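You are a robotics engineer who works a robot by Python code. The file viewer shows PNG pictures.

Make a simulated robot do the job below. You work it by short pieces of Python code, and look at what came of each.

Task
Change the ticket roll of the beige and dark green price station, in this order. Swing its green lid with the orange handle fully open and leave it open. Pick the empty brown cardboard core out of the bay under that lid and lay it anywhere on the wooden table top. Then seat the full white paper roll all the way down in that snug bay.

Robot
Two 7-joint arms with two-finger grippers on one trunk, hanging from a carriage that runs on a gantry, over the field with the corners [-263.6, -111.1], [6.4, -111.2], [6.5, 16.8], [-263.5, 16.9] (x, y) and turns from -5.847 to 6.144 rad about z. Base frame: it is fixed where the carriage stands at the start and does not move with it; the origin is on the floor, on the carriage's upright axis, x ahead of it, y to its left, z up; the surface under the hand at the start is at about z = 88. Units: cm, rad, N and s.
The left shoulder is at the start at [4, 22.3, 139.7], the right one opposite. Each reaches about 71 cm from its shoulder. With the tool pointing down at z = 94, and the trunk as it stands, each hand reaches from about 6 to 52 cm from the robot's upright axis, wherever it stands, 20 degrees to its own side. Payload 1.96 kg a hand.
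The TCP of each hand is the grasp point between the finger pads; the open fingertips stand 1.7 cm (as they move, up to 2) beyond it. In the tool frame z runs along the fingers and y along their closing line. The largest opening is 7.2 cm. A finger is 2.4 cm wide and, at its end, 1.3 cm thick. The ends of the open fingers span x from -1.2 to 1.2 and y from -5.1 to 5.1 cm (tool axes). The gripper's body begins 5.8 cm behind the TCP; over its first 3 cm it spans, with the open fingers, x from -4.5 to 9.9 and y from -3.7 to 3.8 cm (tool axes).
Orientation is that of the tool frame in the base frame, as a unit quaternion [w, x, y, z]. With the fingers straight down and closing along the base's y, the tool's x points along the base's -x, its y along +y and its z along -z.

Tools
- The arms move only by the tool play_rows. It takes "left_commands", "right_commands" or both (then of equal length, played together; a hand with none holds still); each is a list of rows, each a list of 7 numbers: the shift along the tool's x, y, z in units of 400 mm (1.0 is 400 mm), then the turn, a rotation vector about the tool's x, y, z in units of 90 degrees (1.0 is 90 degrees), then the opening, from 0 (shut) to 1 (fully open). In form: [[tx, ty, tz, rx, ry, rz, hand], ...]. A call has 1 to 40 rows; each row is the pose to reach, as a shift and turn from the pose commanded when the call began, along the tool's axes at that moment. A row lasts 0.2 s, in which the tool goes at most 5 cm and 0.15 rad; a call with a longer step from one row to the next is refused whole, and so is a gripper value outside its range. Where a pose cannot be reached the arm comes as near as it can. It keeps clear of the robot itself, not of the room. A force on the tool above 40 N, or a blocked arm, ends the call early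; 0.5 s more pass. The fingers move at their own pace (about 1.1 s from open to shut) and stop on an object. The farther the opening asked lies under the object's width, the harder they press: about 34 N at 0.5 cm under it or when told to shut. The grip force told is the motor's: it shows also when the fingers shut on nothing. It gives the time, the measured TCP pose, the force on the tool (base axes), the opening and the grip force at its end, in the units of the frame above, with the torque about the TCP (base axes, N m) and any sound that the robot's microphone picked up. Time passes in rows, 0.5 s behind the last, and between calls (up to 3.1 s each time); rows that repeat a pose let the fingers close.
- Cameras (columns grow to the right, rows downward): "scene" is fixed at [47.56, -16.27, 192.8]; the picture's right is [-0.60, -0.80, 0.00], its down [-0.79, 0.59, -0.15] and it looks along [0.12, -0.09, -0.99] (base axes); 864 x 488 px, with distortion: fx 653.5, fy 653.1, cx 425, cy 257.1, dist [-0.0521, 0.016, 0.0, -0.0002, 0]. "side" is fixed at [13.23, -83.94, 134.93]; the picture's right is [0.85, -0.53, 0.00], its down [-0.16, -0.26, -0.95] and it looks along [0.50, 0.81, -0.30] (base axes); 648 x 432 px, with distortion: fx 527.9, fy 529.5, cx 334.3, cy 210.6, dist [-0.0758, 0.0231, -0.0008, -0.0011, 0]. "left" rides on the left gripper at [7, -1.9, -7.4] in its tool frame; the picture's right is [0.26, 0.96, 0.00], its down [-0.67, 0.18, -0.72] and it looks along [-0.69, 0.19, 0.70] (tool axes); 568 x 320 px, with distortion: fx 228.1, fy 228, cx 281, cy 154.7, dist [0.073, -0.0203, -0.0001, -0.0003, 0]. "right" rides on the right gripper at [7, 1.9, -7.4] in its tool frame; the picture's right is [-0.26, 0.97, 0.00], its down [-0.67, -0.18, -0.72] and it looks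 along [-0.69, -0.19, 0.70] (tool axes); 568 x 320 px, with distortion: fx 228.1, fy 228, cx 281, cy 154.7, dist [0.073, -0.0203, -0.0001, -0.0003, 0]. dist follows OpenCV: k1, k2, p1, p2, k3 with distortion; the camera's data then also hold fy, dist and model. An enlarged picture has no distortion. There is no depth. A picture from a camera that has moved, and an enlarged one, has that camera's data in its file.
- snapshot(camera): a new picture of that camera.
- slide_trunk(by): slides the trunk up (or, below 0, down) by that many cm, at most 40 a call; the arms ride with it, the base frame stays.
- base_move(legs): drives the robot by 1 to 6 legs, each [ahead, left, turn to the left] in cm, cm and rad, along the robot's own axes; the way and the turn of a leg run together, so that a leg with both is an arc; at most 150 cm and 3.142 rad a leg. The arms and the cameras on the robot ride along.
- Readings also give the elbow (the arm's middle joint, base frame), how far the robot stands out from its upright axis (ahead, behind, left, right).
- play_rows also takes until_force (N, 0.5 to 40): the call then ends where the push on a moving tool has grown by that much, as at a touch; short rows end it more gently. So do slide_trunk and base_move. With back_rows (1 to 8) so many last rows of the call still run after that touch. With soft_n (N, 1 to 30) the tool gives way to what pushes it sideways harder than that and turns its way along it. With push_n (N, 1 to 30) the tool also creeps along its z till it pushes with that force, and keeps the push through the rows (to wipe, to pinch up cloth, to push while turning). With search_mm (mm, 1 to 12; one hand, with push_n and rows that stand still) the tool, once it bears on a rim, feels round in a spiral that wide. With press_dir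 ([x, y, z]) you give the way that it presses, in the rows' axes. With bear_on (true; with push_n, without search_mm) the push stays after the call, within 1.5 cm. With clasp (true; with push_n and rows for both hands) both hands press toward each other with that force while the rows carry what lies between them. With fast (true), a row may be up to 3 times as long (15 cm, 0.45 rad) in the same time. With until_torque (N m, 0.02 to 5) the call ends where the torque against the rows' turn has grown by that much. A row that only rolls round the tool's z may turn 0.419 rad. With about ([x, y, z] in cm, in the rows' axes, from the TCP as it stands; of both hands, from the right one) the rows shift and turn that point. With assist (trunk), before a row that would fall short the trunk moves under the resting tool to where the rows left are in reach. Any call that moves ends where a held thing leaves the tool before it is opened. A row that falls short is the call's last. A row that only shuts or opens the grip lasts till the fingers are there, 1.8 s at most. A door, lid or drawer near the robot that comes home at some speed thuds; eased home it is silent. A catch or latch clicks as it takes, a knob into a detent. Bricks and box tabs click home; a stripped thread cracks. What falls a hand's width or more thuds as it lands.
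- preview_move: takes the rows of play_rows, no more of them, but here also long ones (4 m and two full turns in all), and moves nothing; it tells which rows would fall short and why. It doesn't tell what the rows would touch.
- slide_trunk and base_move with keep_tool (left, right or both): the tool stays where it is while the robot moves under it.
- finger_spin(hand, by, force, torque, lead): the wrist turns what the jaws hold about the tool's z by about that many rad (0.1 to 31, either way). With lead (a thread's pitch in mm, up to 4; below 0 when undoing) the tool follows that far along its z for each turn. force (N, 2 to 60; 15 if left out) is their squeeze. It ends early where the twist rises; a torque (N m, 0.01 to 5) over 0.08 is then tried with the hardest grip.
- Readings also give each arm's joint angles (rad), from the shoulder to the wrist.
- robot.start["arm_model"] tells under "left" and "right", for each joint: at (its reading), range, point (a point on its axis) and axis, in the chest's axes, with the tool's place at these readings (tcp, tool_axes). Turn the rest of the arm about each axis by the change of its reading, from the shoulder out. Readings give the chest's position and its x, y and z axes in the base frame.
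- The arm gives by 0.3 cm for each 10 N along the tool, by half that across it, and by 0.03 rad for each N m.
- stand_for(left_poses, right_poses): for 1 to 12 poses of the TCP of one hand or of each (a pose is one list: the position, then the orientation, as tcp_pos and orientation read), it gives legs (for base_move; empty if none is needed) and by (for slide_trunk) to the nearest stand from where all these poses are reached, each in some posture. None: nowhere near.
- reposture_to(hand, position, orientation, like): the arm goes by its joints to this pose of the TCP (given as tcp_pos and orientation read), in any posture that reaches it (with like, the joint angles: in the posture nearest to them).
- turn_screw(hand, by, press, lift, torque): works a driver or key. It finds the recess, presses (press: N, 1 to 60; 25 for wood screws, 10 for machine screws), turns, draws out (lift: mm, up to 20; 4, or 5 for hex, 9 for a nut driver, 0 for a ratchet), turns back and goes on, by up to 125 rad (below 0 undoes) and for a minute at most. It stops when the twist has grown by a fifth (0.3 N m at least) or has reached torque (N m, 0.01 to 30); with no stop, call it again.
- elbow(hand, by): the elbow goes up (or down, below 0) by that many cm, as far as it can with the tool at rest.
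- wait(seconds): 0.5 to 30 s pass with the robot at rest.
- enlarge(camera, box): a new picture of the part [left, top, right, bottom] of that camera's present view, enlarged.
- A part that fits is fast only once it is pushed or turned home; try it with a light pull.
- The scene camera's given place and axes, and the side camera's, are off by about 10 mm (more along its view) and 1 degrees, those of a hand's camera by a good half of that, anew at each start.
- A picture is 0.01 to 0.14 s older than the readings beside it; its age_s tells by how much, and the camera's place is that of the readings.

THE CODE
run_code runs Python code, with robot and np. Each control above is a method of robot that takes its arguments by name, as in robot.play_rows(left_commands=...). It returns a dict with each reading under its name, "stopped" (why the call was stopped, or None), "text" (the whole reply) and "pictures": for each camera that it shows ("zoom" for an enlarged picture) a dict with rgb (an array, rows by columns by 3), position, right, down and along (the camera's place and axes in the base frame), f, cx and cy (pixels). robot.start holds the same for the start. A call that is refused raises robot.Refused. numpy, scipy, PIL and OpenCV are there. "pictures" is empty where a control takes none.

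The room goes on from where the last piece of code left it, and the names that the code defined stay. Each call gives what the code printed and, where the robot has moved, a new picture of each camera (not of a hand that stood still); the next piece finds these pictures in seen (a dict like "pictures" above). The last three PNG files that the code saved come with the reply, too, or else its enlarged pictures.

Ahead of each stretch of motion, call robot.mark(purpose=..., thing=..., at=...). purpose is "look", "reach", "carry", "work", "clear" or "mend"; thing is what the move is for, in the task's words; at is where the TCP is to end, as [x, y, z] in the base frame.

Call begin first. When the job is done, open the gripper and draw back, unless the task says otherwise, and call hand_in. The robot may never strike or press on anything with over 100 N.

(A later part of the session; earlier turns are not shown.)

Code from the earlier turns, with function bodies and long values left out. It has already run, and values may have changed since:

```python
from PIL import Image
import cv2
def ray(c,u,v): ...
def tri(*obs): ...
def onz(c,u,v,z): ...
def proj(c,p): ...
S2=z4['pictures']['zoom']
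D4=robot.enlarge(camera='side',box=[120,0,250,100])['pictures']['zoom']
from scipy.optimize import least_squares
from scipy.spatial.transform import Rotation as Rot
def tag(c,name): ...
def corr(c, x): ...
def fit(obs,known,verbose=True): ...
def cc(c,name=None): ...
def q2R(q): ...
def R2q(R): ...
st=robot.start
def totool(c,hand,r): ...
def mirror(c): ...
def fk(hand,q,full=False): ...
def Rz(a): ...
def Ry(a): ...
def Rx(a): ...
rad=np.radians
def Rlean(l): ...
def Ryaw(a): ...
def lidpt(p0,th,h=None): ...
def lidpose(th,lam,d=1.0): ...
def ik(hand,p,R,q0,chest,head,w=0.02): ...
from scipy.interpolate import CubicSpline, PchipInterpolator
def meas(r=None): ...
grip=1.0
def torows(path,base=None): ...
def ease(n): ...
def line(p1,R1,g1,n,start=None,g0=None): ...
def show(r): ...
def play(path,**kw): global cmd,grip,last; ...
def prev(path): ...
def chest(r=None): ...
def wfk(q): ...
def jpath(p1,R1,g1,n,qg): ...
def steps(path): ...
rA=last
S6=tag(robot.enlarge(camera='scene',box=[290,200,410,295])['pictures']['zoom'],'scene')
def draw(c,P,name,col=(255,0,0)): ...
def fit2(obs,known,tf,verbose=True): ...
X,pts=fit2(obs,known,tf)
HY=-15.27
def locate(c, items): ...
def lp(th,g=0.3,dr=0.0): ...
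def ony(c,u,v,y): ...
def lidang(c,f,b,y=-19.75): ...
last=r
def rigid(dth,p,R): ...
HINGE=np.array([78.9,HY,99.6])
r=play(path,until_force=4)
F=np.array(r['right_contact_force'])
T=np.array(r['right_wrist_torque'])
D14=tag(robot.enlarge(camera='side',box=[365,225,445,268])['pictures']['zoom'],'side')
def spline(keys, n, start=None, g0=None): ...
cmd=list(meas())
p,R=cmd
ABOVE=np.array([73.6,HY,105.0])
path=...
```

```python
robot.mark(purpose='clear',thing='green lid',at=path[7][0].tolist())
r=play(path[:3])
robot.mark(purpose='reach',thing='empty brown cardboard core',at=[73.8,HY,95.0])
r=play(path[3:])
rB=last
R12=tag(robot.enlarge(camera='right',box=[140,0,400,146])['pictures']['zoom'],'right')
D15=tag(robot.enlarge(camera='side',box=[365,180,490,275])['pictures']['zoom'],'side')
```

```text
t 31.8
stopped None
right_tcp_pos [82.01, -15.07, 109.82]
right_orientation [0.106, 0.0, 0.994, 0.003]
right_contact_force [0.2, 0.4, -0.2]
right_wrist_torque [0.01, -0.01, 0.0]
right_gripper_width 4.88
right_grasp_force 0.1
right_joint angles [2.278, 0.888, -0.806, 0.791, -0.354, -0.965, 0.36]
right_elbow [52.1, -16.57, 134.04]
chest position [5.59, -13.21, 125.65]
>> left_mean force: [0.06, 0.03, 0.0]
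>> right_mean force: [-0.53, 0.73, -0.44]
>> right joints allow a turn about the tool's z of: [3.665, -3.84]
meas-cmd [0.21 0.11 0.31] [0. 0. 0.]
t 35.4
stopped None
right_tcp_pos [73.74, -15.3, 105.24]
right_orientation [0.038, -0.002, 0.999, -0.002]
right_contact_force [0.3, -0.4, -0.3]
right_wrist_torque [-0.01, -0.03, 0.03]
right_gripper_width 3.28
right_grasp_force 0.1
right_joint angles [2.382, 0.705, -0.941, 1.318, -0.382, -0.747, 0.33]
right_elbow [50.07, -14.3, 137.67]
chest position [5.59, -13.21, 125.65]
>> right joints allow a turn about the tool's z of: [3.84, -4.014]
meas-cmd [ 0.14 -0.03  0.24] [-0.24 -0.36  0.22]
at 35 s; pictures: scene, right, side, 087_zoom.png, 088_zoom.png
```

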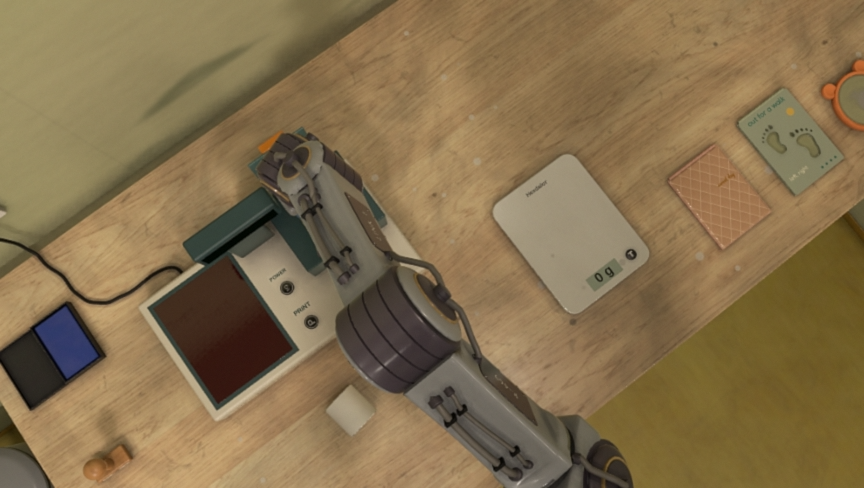

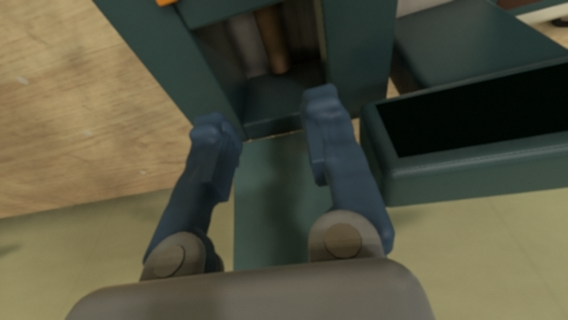

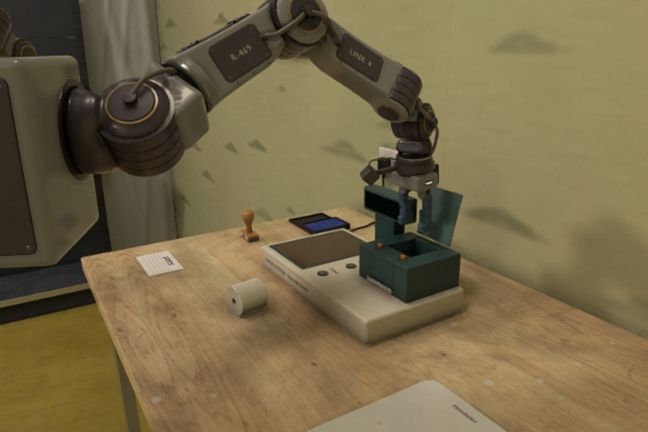

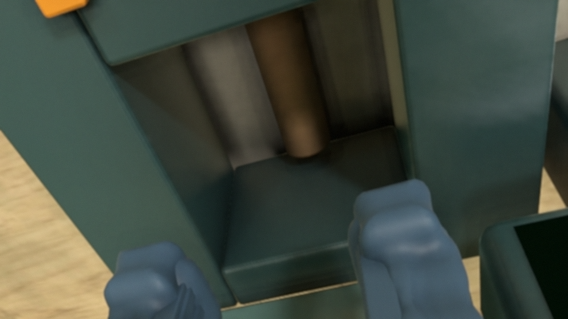

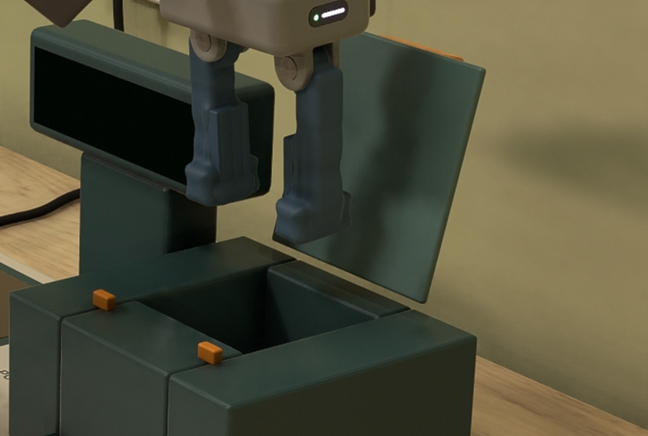

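```python
R13=tag(robot.enlarge(camera='right',box=[185,0,345,100])['pictures']['zoom'],'right')
im=(255*(R13['rgb']/255.)**0.55).astype(np.uint8);Image.fromarray(im).resize((1136,638),Image.LANCZOS).save('a.png')
def onx(c,u,v,x):
    o,d=ray(c,u,v);return o+d*(x-o[0])/d[0]
c=cc(R12)
print('front right rim',onz(c,111,65,99.2),'back right rim',onz(c,223,272,99.2),'left rim',onz(c,378,0,99.2),onz(c,410,170,99.2),onz(c,392,0,99.2))
print('tab',onz(c,62,5,99.9))
print('floor back corners',onx(c,235,168,77.3),onx(c,394,125,77.3))
print('floor back corners',ony(c,235,168,-18.7),ony(c,394,125,-11.95))
for z in(93.2,93.7,94.2,95):
    print(z,[onz(c,*uv,z) for uv in[(246,24),(303,9),(286,148),(330,138),(307,158)]])
```

```text
front right rim [ 70.13 -18.69  99.2 ] back right rim [ 77.19 -18.74  99.2 ] left rim [ 70.53 -12.27  99.2 ] [ 75.01 -12.07  99.2 ] [ 70.61 -11.97  99.2 ]
tab [ 68.59 -18.7   99.9 ]
floor back corners [ 77.3  -18.83  92.6 ] [ 77.3  -11.98  92.53]
floor back corners [ 77.05 -18.7   93.03] [ 77.63 -11.95  91.95]
93.2 [array([ 72.02, -16.3 ,  93.2 ]), array([ 72.11, -14.35,  93.2 ]), array([ 76.69, -16.35,  93.2 ]), array([ 76.76, -14.54,  93.2 ]), array([ 77.35, -15.65,  93.2 ])]
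93.7 [array([ 71.87, -16.22,  93.7 ]), array([ 71.96, -14.31,  93.7 ]), array([ 76.41, -16.26,  93.7 ]), array([ 76.48, -14.5 ,  93.7 ]), array([ 77.05, -15.58,  93.7 ])]
94.2 [array([ 71.71, -16.13,  94.2 ]), array([ 71.8 , -14.28,  94.2 ]), array([ 76.13, -16.17,  94.2 ]), array([ 76.2 , -14.46,  94.2 ]), array([ 76.76, -15.51,  94.2 ])]
95 [array([ 71.47, -15.99,  95.  ]), array([ 71.55, -14.22,  95.  ]), array([ 75.69, -16.03,  95.  ]), array([ 75.75, -14.39,  95.  ]), array([ 76.29, -15.4 ,  95.  ])]
at 35 s; pictures: a.png
```

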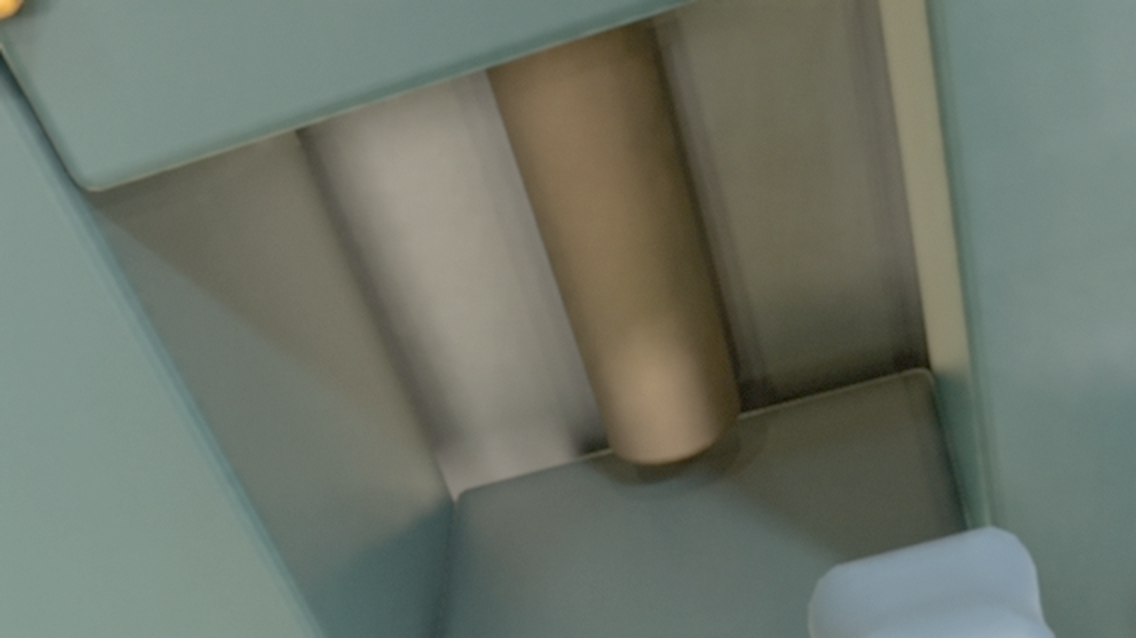

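```python
R14=tag(robot.enlarge(camera='right',box=[110,70,430,290])['pictures']['zoom'],'right')
im=(255*(R14['rgb']/255.)**0.7).astype(np.uint8)
ct=totool(cc(R14),'right',rB);print(ct['position'])
im=cv2.resize(im,None,fx=2,fy=2,interpolation=cv2.INTER_CUBIC)
for sy in(-1,1):
    for y,col in((3.37,(255,0,0)),(3.0,(255,255,0)),(2.6,(0,255,0)),(1.6,(0,255,255))):
        for z in range(-5,3):
            u,v=proj(ct,[0.8,sy*y,z])*2+.5;cv2.circle(im,(int(u),int(v)),2,col,-1)
Image.fromarray(im).save('a.png')
D16=tag(robot.enlarge(camera='side',box=[385,175,455,240])['pictures']['zoom'],'side')
p,R=meas()
im=(255*(D16['rgb']/255.)**0.7).astype(np.uint8)
for y,x,col in((-3.37,-.8,(255,0,0)),(3.37,.8,(255,0,0)),(-1.6,.75,(0,255,255)),(1.6,-.75,(0,255,255))):
    for z in range(-6,3):
        u,v=proj(cc(D16),p+R@[x,y,z]);cv2.circle(im,(int(u),int(v)),2,col,-1)
Image.fromarray(im).save('b.png')
```

```text
[ 6.97  2.31 -7.45]
at 35 s; pictures: a.png, b.png
```

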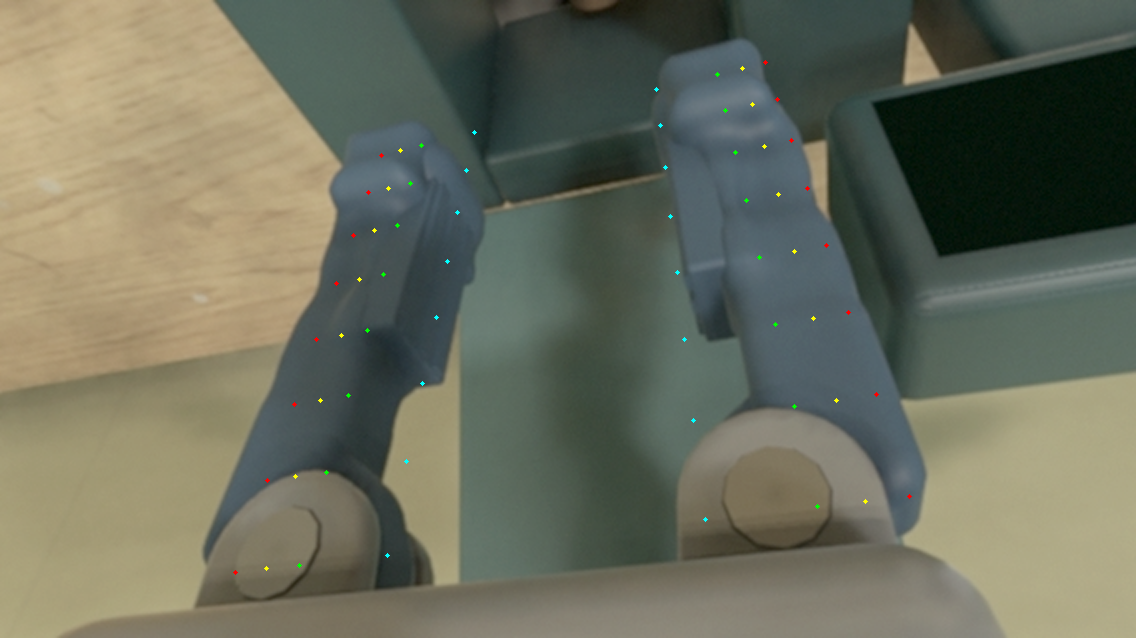

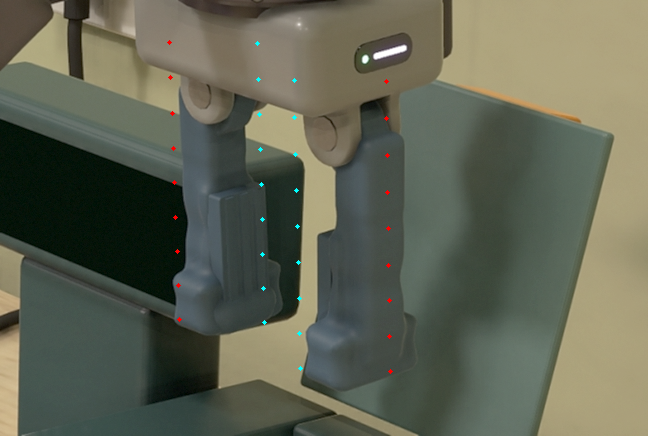

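```python
R4d=Rlean(4)
cmd=[meas(rB)[0],cmd[1]]
GC=np.array([73.6,-15.26,95.2])
robot.mark(purpose='reach',thing='empty brown cardboard core',at=GC.tolist())
path=[(np.array([73.7-0.1*min(1,i/6),-15.26,z]),R4d,max(0.35,0.45-0.03*(i+1))) for i,z in enumerate(list(np.linspace(104.6,96.2,15))+[95.9,95.6,95.4,95.2])]
r=play(path,until_force=4)
R15=tag(robot.enlarge(camera='right',box=[140,40,420,200])['pictures']['zoom'],'right')
D17=tag(robot.enlarge(camera='side',box=[365,205,465,275])['pictures']['zoom'],'side')
```

```text
t 40.3
stopped None
right_tcp_pos [73.8, -15.24, 95.08]
right_orientation [0.038, -0.002, 0.999, -0.002]
right_contact_force [0.0, 0.1, 0.6]
right_wrist_torque [-0.03, 0.01, -0.04]
right_gripper_width 2.6
right_grasp_force 0.0
right_joint angles [2.051, 0.859, -0.677, 1.19, -0.333, -0.597, 0.33]
right_elbow [52.66, -14.52, 130.69]
chest position [5.59, -13.21, 125.65]
>> right joints allow a turn about the tool's z of: [3.665, -4.363]
meas-cmd [ 0.2   0.02 -0.12] [-0.24 -0.36  0.22]
at 40 s; pictures: scene, right, side, 094_zoom.png, 095_zoom.png
```

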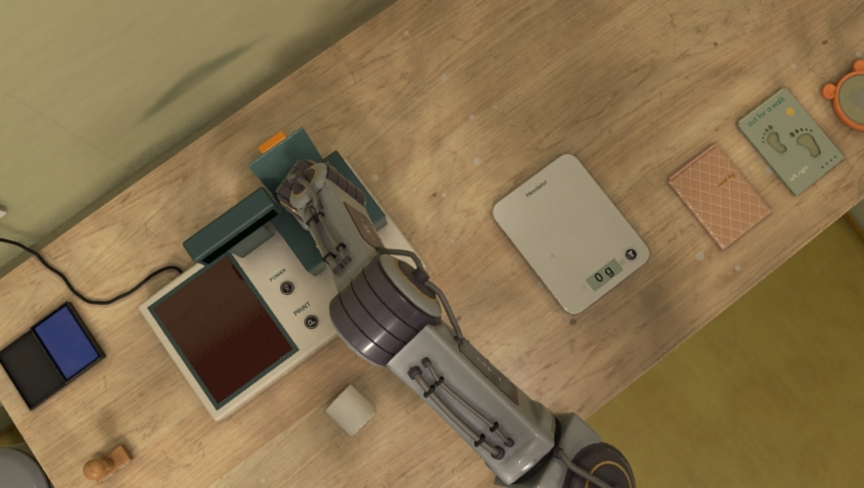

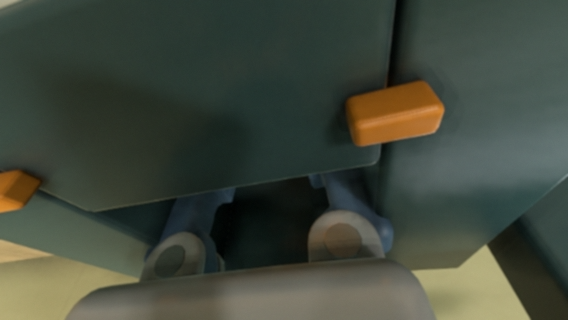

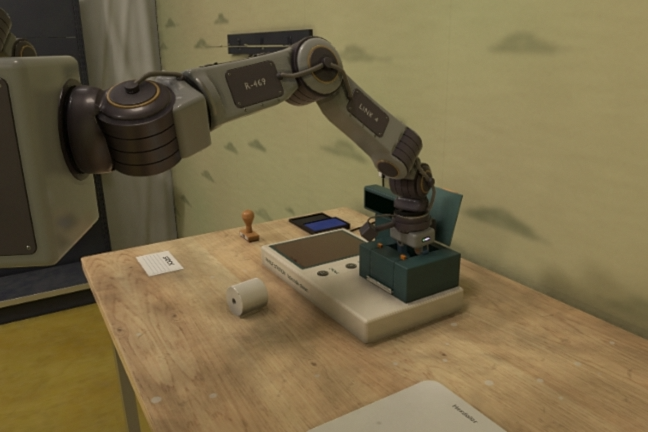

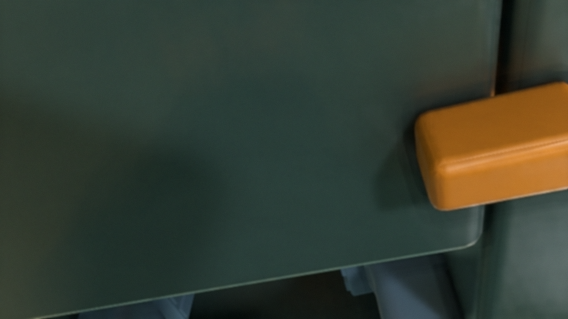

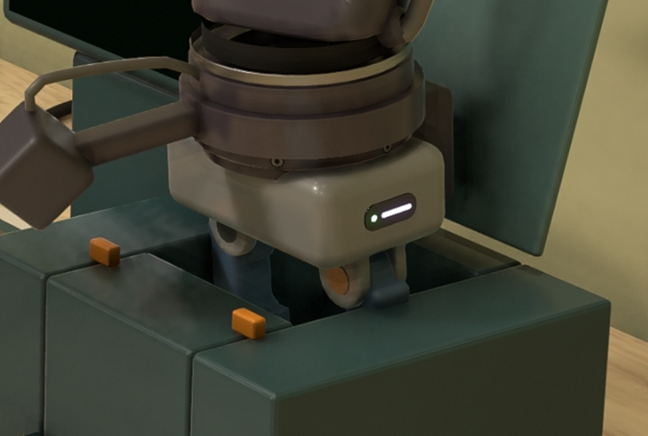

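```python
r=play([(GC,R4d,0.17)])
```

```text
t 41.6
stopped None
right_tcp_pos [73.77, -15.29, 95.08]
right_orientation [0.037, -0.002, 0.999, -0.002]
right_contact_force [0.9, -0.2, 0.3]
right_wrist_torque [-0.03, 0.01, -0.03]
right_gripper_width 1.73
right_grasp_force 19.9
right_joint angles [2.053, 0.859, -0.677, 1.19, -0.333, -0.599, 0.33]
right_elbow [52.58, -14.44, 131.06]
chest position [5.58, -13.21, 125.65]
>> left_mean force: [0.07, -0.04, 0.2]
>> right_mean force: [-0.12, 0.29, 0.36]
>> right joints allow a turn about the tool's z of: [3.665, -4.363]
meas-cmd [ 0.17 -0.03 -0.12] [-0.24 -0.24  0.22]
at 42 s; pictures: scene, right, side
```

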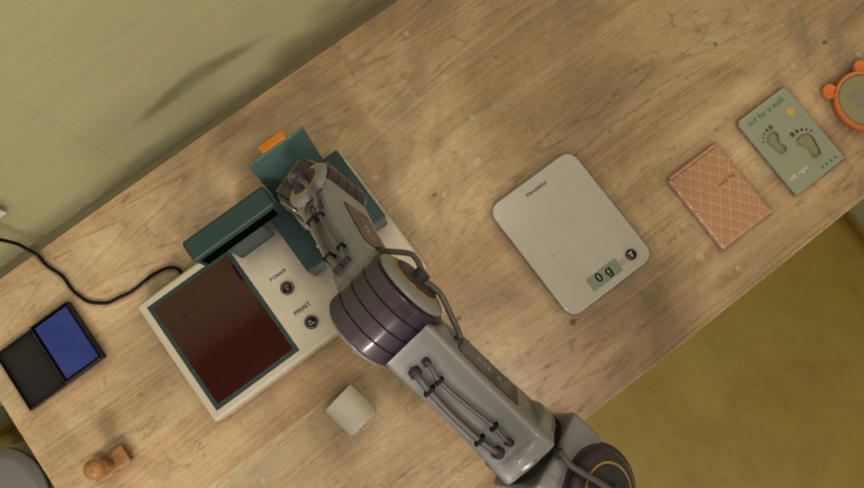

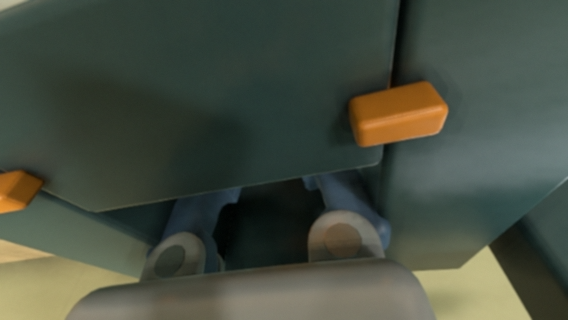

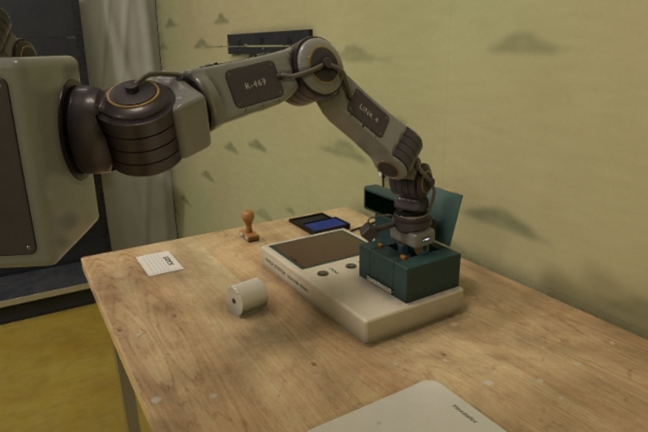

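```python
def RY(a,l=4): return Rz(rad(a))@Rlean(l)
PC=np.array([49.0,-15.0,90.2])
up=[(np.array([73.6,-15.26,z]),R4d,.17) for z in(95.6,96.4,97.5,98.8,100.2,101.6,102.9)]
path=up+spline([(np.array([72.6,-15.26,104.6]),RY(2),.17),(np.array([66,-15.2,105.0]),RY(20),.17),(np.array([56,-15.1,102.5]),RY(48),.17),(np.array([50.3,-15,96.5]),RY(66),.17),(PC+[0,0,1.6],RY(70),.17)],17,start=up[-1][:2])
for q in path: print(q[0])
print(steps(path));prev(path+[(PC,RY(70),.17)])
```

```text
[ 73.6  -15.26  95.6 ]
[ 73.6  -15.26  96.4 ]
[ 73.6  -15.26  97.5 ]
[ 73.6  -15.26  98.8 ]
[ 73.6  -15.26 100.2 ]
[ 73.6  -15.26 101.6 ]
[ 73.6  -15.26 102.9 ]
[ 73.16 -15.26 103.94]
[ 72.38 -15.26 104.64]
[ 71.11 -15.25 104.8 ]
[ 69.34 -15.24 104.92]
[ 67.24 -15.21 104.99]
[ 65.12 -15.19 104.97]
[ 62.9  -15.17 104.71]
[ 60.62 -15.15 104.19]
[ 58.38 -15.13 103.47]
[ 56.27 -15.1  102.62]
[ 54.23 -15.07 101.38]
[ 52.31 -15.03  99.52]
[ 50.85 -15.    97.55]
[ 50.01 -15.    95.79]
[ 49.46 -15.    94.17]
[ 49.14 -15.    92.79]
[ 49.  -15.   91.8]
(np.float64(2.67), 0.11)
every row is in reach
at 42 s; pictures: scene, side
```

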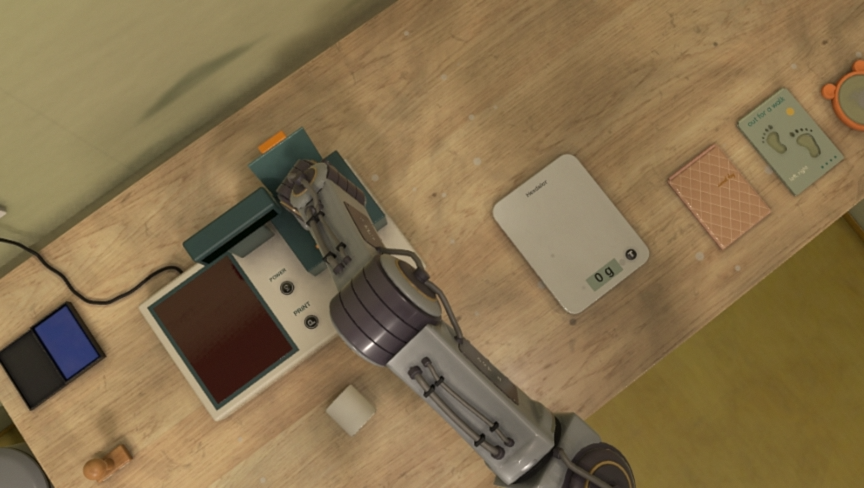

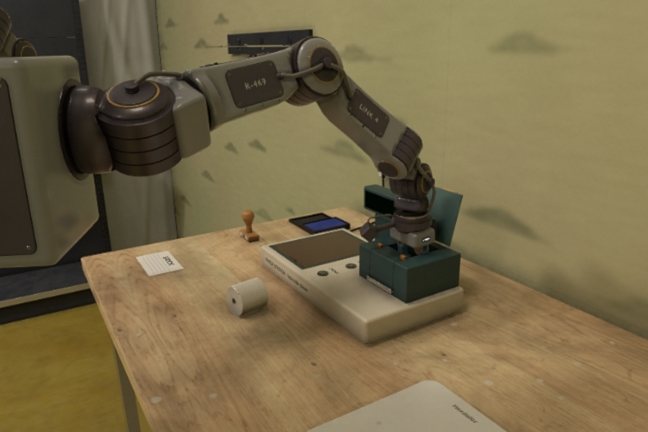

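```python
robot.mark(purpose='carry',thing='empty brown cardboard core',at=PC.tolist())
r=play(path[:7],until_force=8)
if r['stopped'] is None and r['right_grasp_force']>10:
    r=play(path[7:])
    S10=tag(robot.enlarge(camera='scene',box=[250,120,400,280])['pictures']['zoom'],'scene')
    D18=tag(robot.enlarge(camera='side',box=[215,255,355,365])['pictures']['zoom'],'side')
```

```text
t 45.4
stopped None
right_tcp_pos [73.73, -15.18, 102.78]
right_orientation [0.037, -0.002, 0.999, -0.002]
right_contact_force [-1.3, 0.0, 0.2]
right_wrist_torque [0.0, -0.04, 0.02]
right_gripper_width 1.73
right_grasp_force 20.0
right_joint angles [2.325, 0.74, -0.888, 1.311, -0.356, -0.703, 0.319]
right_elbow [50.67, -14.54, 136.54]
chest position [5.58, -13.21, 125.65]
>> right joints allow a turn about the tool's z of: [3.84, -4.014]
meas-cmd [ 0.13  0.08 -0.12] [-0.24 -0.24  0.22]
t 49.3
stopped None
right_tcp_pos [49.17, -14.92, 91.6]
right_orientation [0.029, -0.575, 0.818, 0.019]
right_contact_force [0.6, 0.5, 0.9]
right_wrist_torque [0.02, -0.02, -0.02]
right_gripper_width 1.73
right_grasp_force 19.9
right_joint angles [2.016, 0.473, -0.775, 2.276, -0.585, 0.257, -0.983]
right_elbow [48.53, -5.71, 133.57]
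chest position [5.58, -13.21, 125.66]
>> right joints allow a turn about the tool's z of: [4.189, -2.094]
meas-cmd [ 0.17  0.08 -0.2 ] [-0.07 -0.11  0.2 ]
at 49 s; pictures: scene, right, side, 103_zoom.png, 104_zoom.png
```

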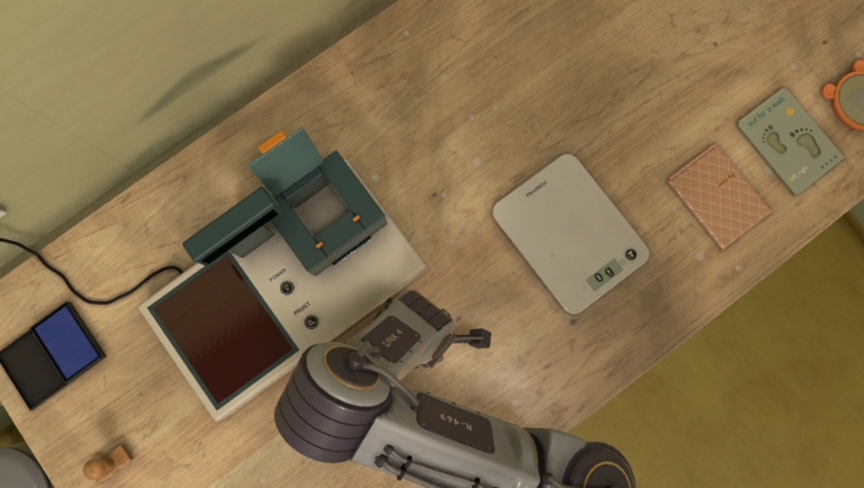

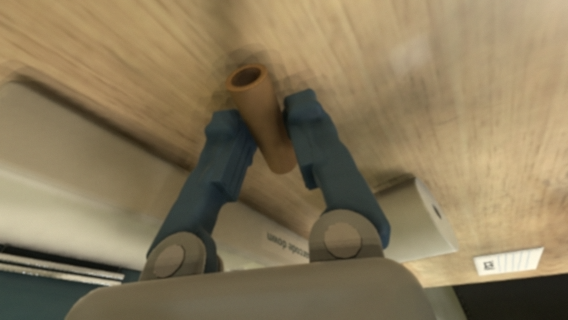

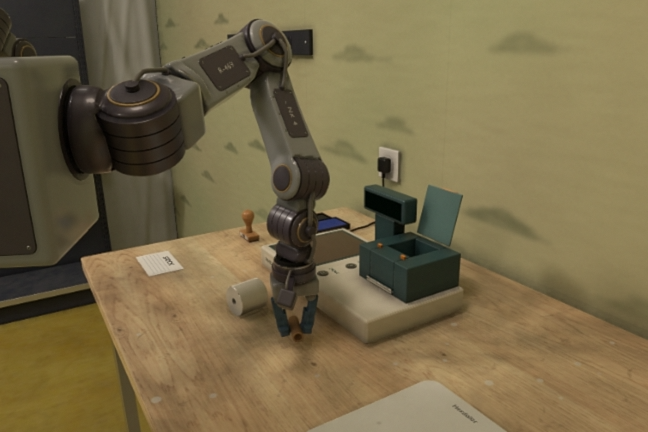

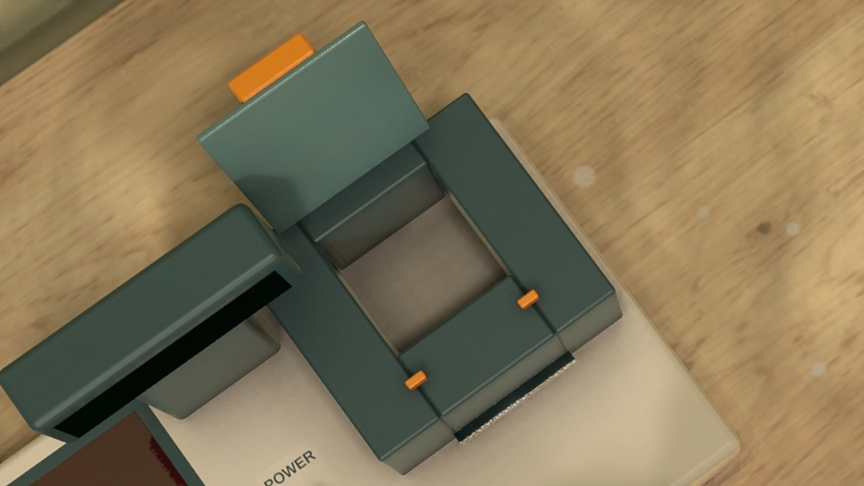

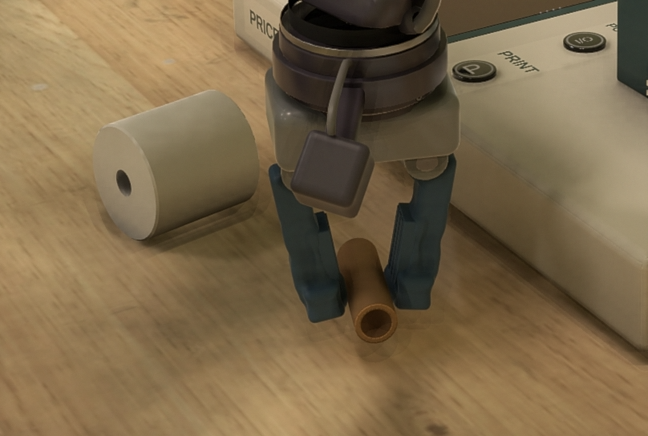

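```python
path=[(np.array([49.0,-15.0,z]),RY(70),.17) for z in(91.4,91.0,90.7,90.5,90.35,90.2,90.1,90.0,89.9,89.8)]
r=play(path,until_force=2.5)
print('bay rim',[onz(cc(S10),*uv,99.2) for uv in[(426,162),(315,240),(400,356),(512,276)]])
print('bay floor',[onz(cc(S10),*uv,92.78) for uv in[(446,194),(341,269)]])
cs=np.array([onz(cc(S2),*uv,90.6) for uv in [(440,66),(618,238),(446,429),(265,251)]]);print(cs,cs.mean(0))
ax=(cs[0]-cs[1]+cs[3]-cs[2])/2;print(np.linalg.norm(ax),np.degrees(np.arctan2(ax[1],ax[0])),np.linalg.norm(cs[0]-cs[3]),np.linalg.norm(cs[1]-cs[2]))
print(pts['hole'])
D19=tag(robot.enlarge(camera='side',box=[215,270,335,365])['pictures']['zoom'],'side')
```

```text
t 51.4
stopped stopped in row 8 (right hand): the force on the tool changed by as much as was asked; the commanded pose now lies on the row's line, as far along as the tool got
right_tcp_pos [49.09, -15.09, 90.2]
right_orientation [0.029, -0.575, 0.818, 0.019]
right_contact_force [-0.2, 0.2, 1.3]
right_wrist_torque [0.01, 0.0, -0.02]
right_gripper_width 1.73
right_grasp_force 20.4
right_joint angles [1.957, 0.504, -0.724, 2.232, -0.572, 0.283, -0.97]
right_elbow [49.32, -6.02, 131.91]
chest position [5.59, -13.21, 125.65]
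>> right joints allow a turn about the tool's z of: [4.189, -2.094]
>> stopped in row 8 (right hand): the force on the tool changed by as much as was asked; the commanded pose now lies on the row's line, as far along as the tool got
meas-cmd [ 0.09 -0.09  0.4 ] [-0.07 -0.11  0.2 ]
bay rim [array([ 77.49, -18.54,  99.2 ]), array([ 77.51, -11.95,  99.2 ]), array([ 70.36, -11.98,  99.2 ]), array([ 70.35, -18.61,  99.2 ])]
bay floor [array([ 77.53, -18.63,  92.78]), array([ 77.51, -11.94,  92.78])]
[[50.15 -2.95 90.6 ]
 [44.72 -3.95 90.6 ]
 [43.63  1.55 90.6 ]
 [49.17  2.55 90.6 ]] [46.92 -0.7  90.6 ]
5.579079288831294 10.347287733759064 5.586120860087424 5.603855110947743
[44.09 -1.12 90.57]
at 51 s; pictures: scene, right, side, 107_zoom.png
```

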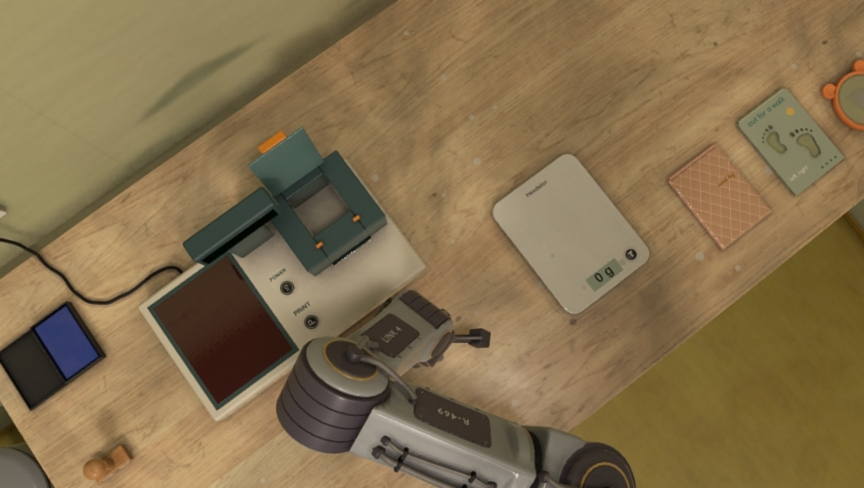

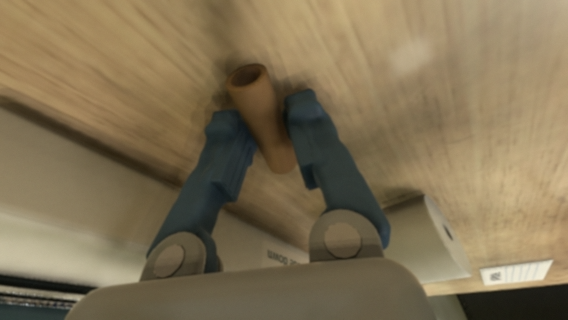

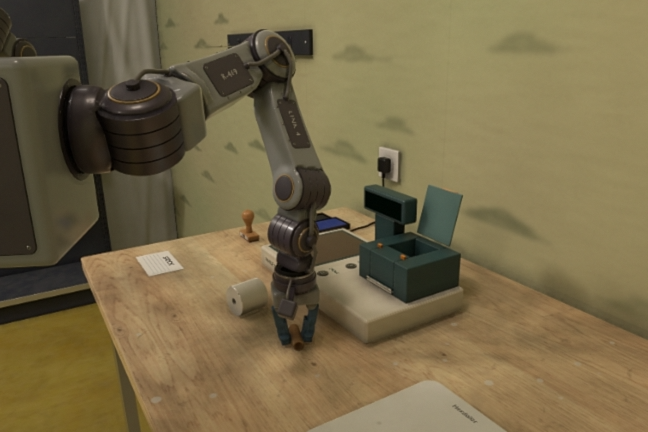

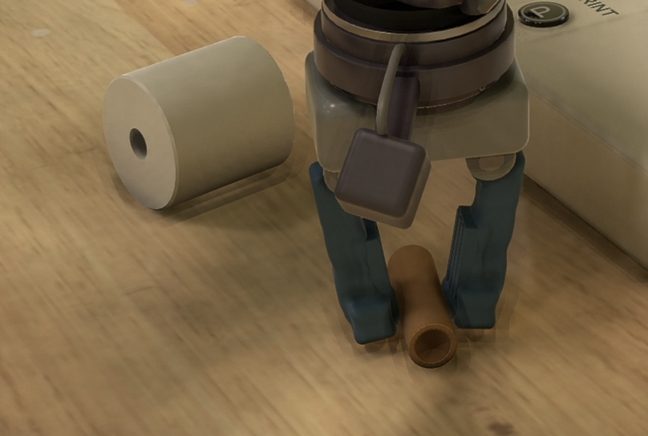

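```python
cmd=[meas()[0],RY(70)];p,R=cmd
RR=RY(100.35,0);GR=np.array([46.9,-0.68,94.05])
rel=[(p,R,g) for g in(.24,.30,.36,.42)]
path=rel+spline([(p+[0,0,2.6],RY(72),.55),(np.array([48.6,-12.5,96.5]),RY(80,3),.85),(np.array([47.6,-5.5,98.6]),RY(94,1),1.0),(GR+[0,0,3.6],RR,1.0)],14,g0=.42)
print(steps(path));prev(path+[(GR,RR,1.0),(GR+[0,0,6],RR,.7),(np.array([58,-7,106.]),RY(96,0),.7),(np.array([68,-15,108.]),RY(90,0),.7),(np.array([73.9,-15.3,107.]),RY(90,0),.7),(np.array([73.9,-15.3,101.]),RY(90,0),.7)])
robot.mark(purpose='clear',thing='empty brown cardboard core',at=(p+[0,0,2.6]).tolist())
r=play(path[:4])
robot.mark(purpose='reach',thing='full white paper roll',at=GR.tolist())
r=play(path[4:]);rC=last
R16=tag(robot.enlarge(camera='right',box=[130,0,430,170])['pictures']['zoom'],'right')
D20=tag(robot.enlarge(camera='side',box=[195,240,335,365])['pictures']['zoom'],'side')
```

```text
(np.float64(1.94), 0.065)
every row is in reach
t 52.7
stopped None
right_tcp_pos [49.09, -15.09, 90.2]
right_orientation [0.029, -0.575, 0.818, 0.019]
right_contact_force [-0.4, -0.1, -0.5]
right_wrist_torque [0.01, -0.02, -0.01]
right_gripper_width 3.03
right_grasp_force 0.0
right_joint angles [1.957, 0.504, -0.724, 2.232, -0.572, 0.283, -0.97]
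right_elbow [49.32, -6.02, 131.91]
chest position [5.58, -13.21, 125.65]
>> left_mean force: [-0.13, -0.01, 0.11]
>> right_mean force: [0.05, 0.04, 0.17]
>> right joints allow a turn about the tool's z of: [4.189, -2.094]
meas-cmd [0. 0. 0.] [-0.07 -0.11  0.2 ]
t 56.0
stopped None
right_tcp_pos [46.93, -0.71, 97.63]
right_orientation [0.0, 0.769, -0.639, 0.001]
right_contact_force [-0.4, -0.3, 1.0]
right_wrist_torque [-0.01, -0.07, 0.02]
right_gripper_width 7.03
right_grasp_force 0.0
right_joint angles [2.206, -0.098, -0.567, 2.206, -0.503, -0.093, -0.866]
right_elbow [36.18, 1.56, 139.32]
chest position [5.59, -13.21, 125.65]
>> right joints allow a turn about the tool's z of: [4.014, -2.269]
meas-cmd [ 0.03 -0.03 -0.02] [-0.07 -0.09  0.2 ]
at 56 s; pictures: scene, right, side, 112_zoom.png, 113_zoom.png
```

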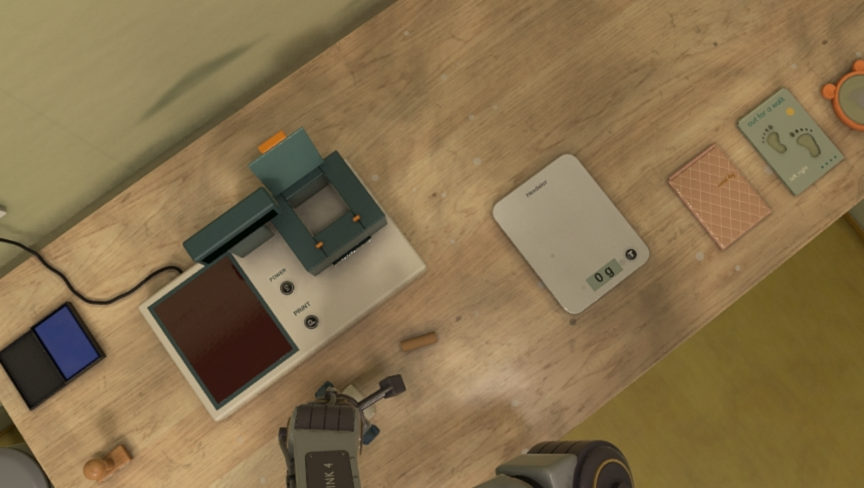

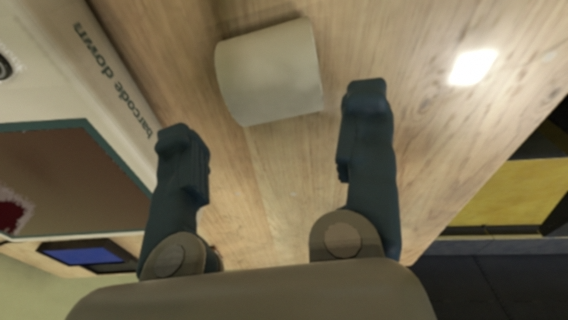

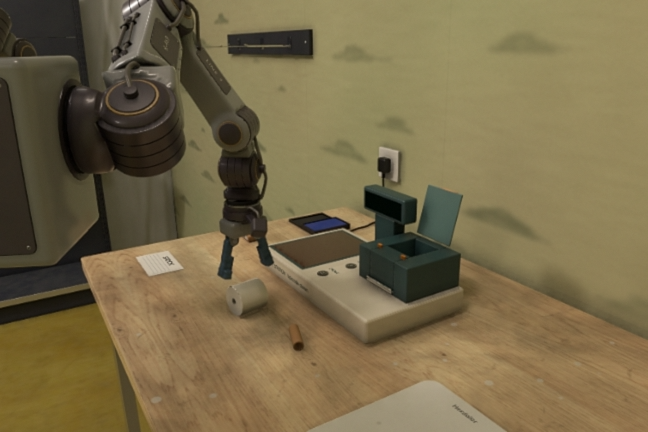

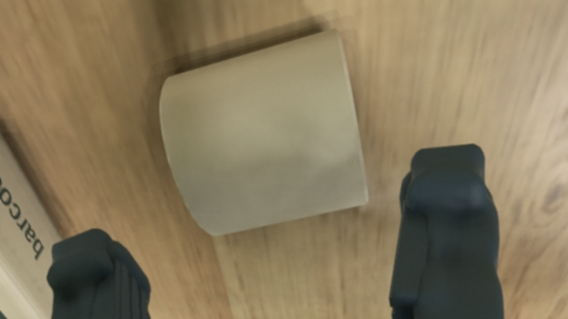

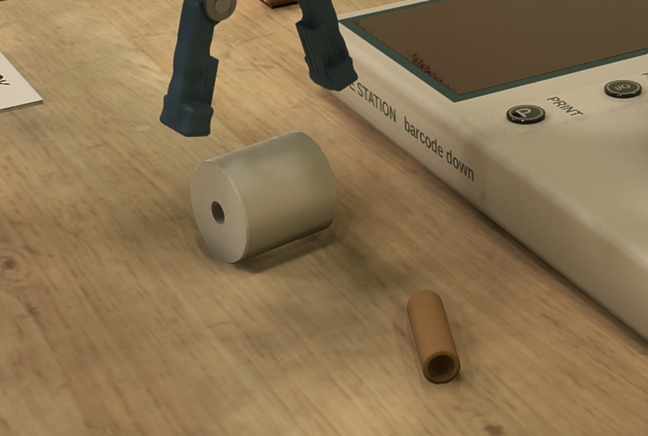

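```python
def rollpts(cen,a,L=5.65,rr=2.8,n=48):
    a=np.array(a,float);a/=np.linalg.norm(a);b=np.cross([0,0,1],a);b/=np.linalg.norm(b);c=np.cross(a,b)
    return np.array([np.array(cen)+s*L/2*a+rr*(np.cos(t)*b+np.sin(t)*c) for s in(-1,1) for t in np.linspace(0,2*np.pi,n,endpoint=False)])
def hullres(c,P,uvs):
    H=cv2.convexHull(np.array([proj(c,q) for q in P],np.float32))
    return [cv2.pointPolygonTest(H,(float(u),float(v)),True) for u,v in uvs]
def axv(d): return [np.cos(rad(d)),np.sin(rad(d)),0]
edge=[(180,73),(250,53),(320,32),(344,50),(357,120),(366,185),(350,208),(290,220),(230,234),(190,213),(168,160),(160,110)]
s=least_squares(lambda x:np.r_[hullres(cc(R16),rollpts(x[:3],axv(x[3]),x[4],x[5]),edge),(x[4]-5.65)/.03,(x[5]-2.8)/.02],[46.9,-.68,90.65,10.35,5.65,2.8],diff_step=1e-3,x_scale=[1,1,1,10,1,1])
print(s.x,s.fun)
P=rollpts([46.9,-.68,90.65],axv(10.35))
draw(R16,P,'a.png');draw(D20,P,'b.png')
```

```text
[46.89 -0.48 90.56  9.74  5.64  2.81] [-0.05  0.24 -0.44 -0.21 -0.32  0.77 -0.15  0.56 -0.69  0.06 -0.25  0.41
 -0.19  0.25]
at 56 s; pictures: a.png, b.png
```

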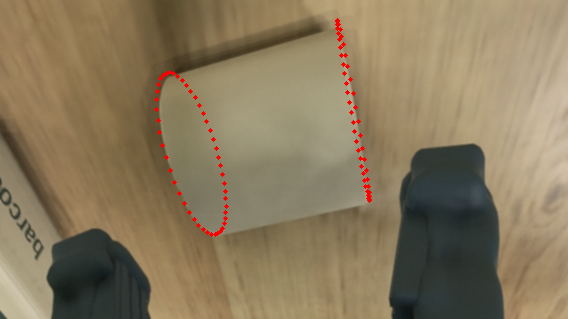

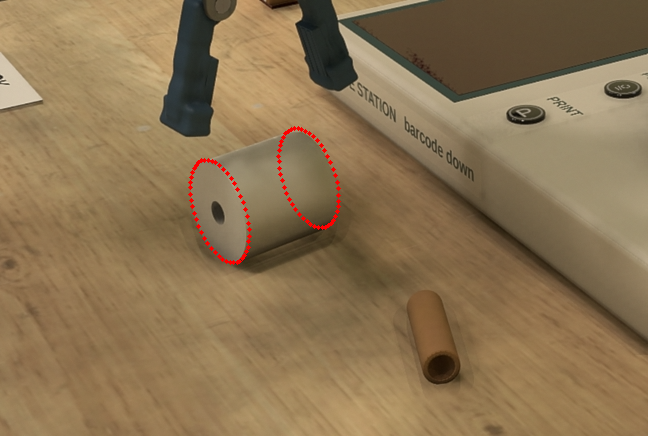

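```python
GR=np.array([46.85,-0.57,93.95]);RR=RY(100.1,0)
path=line(GR,RR,0.92,7)
r=play(path,until_force=4)
if r['stopped'] is None:
    r=play([(GR,RR,0.55)]);rD=last
    R17=tag(robot.enlarge(camera='right',box=[130,0,430,200])['pictures']['zoom'],'right')
    D21=tag(robot.enlarge(camera='side',box=[200,255,295,325])['pictures']['zoom'],'side')
```

```text
t 58.1
stopped None
right_tcp_pos [46.71, -0.46, 94.01]
right_orientation [0.001, 0.768, -0.641, 0.0]
right_contact_force [-0.7, 0.3, 0.2]
right_wrist_torque [-0.01, -0.02, -0.02]
right_gripper_width 6.59
right_grasp_force 0.1
right_joint angles [2.077, -0.063, -0.52, 2.133, -0.478, -0.014, -0.833]
right_elbow [37.22, 2.71, 136.14]
chest position [5.58, -13.21, 125.65]
>> right joints allow a turn about the tool's z of: [4.014, -2.269]
meas-cmd [-0.14  0.11  0.06] [-0.09  0.07  0.2 ]
t 59.0
stopped None
right_tcp_pos [46.71, -0.46, 94.01]
right_orientation [0.001, 0.768, -0.641, 0.0]
right_contact_force [0.7, -0.1, -0.4]
right_wrist_torque [-0.01, 0.01, 0.01]
right_gripper_width 5.65
right_grasp_force 33.6
right_joint angles [2.077, -0.063, -0.52, 2.131, -0.478, -0.014, -0.834]
right_elbow [37.22, 2.71, 136.14]
chest position [5.59, -13.21, 125.65]
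>> left_mean force: [-0.04, -0.17, 0.21]
>> right_mean force: [0.1, -0.12, 0.04]
>> right joints allow a turn about the tool's z of: [4.014, -2.269]
meas-cmd [-0.14  0.11  0.06] [-0.09  0.07  0.2 ]
at 59 s; pictures: scene, right, side, 117_zoom.png, 118_zoom.png
```

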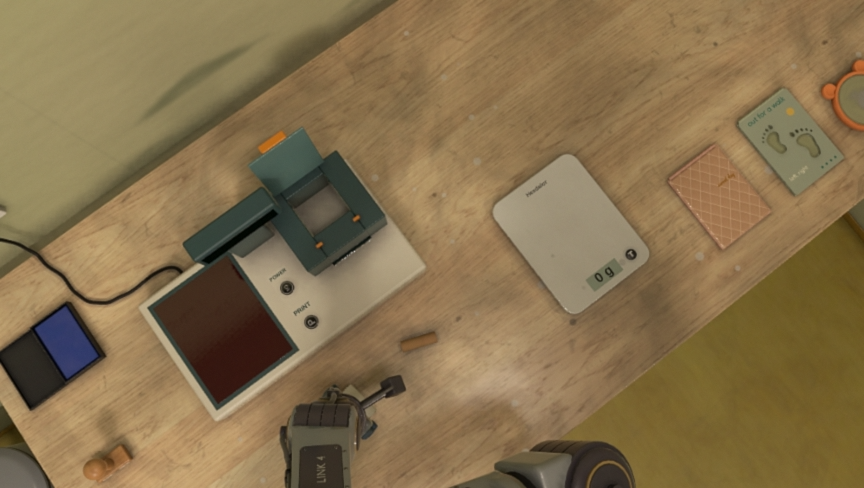

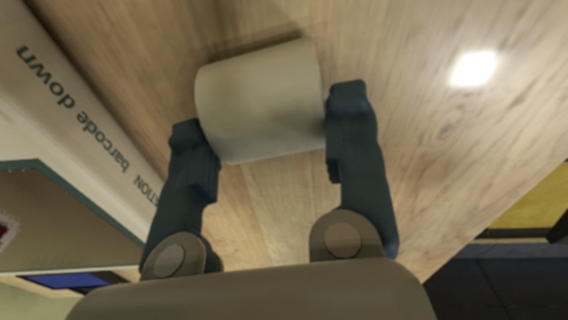

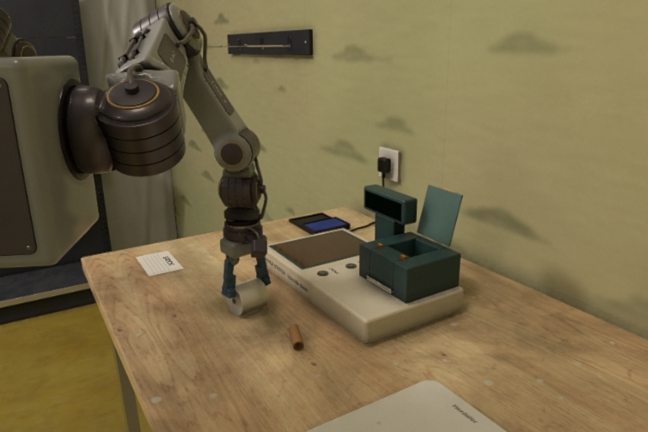

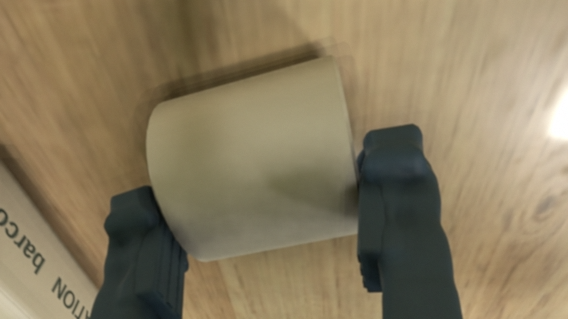

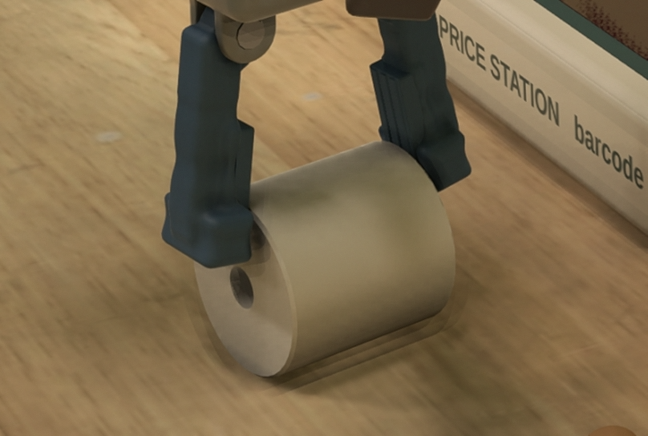

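```python
BAY=np.array([73.9,-15.3]);R90=RY(90,0)
up=[(GR+[0,0,z],RR,.55) for z in(.3,.9,1.7,2.6)]
path=spline([(np.array([48.2,-1.7,101.0]),RY(99,0),.55),(np.array([53.5,-6,106]),RY(97,0),.55),(np.array([62,-12,108.2]),RY(93,0),.55),(np.array([70.5,-15.1,108.2]),RY(90.5,0),.55),(np.array([*BAY,106.9]),R90,.55)],20,start=up[-1][:2])
print(steps(up+path));prev(up+path+[(np.array([*BAY,100.8]),R90,.55)])
robot.mark(purpose='carry',thing='full white paper roll',at=[*BAY.tolist(),101.1])
r=play(up)
R18=tag(robot.enlarge(camera='right',box=[130,0,430,200])['pictures']['zoom'],'right')
```

```text
(np.float64(2.49), 0.017)
every row is in reach
t 60.3
stopped None
right_tcp_pos [46.79, -0.42, 96.48]
right_orientation [0.001, 0.768, -0.641, 0.0]
right_contact_force [0.8, -0.2, -0.6]
right_wrist_torque [0.02, 0.01, 0.02]
right_gripper_width 5.65
right_grasp_force 34.4
right_joint angles [2.169, -0.086, -0.546, 2.18, -0.49, -0.072, -0.85]
right_elbow [36.36, 1.97, 138.45]
chest position [5.58, -13.21, 125.65]
>> right joints allow a turn about the tool's z of: [4.014, -2.269]
meas-cmd [-0.06  0.15 -0.07] [-0.09  0.07  0.2 ]
at 60 s; pictures: scene, right, side, 122_zoom.png
```

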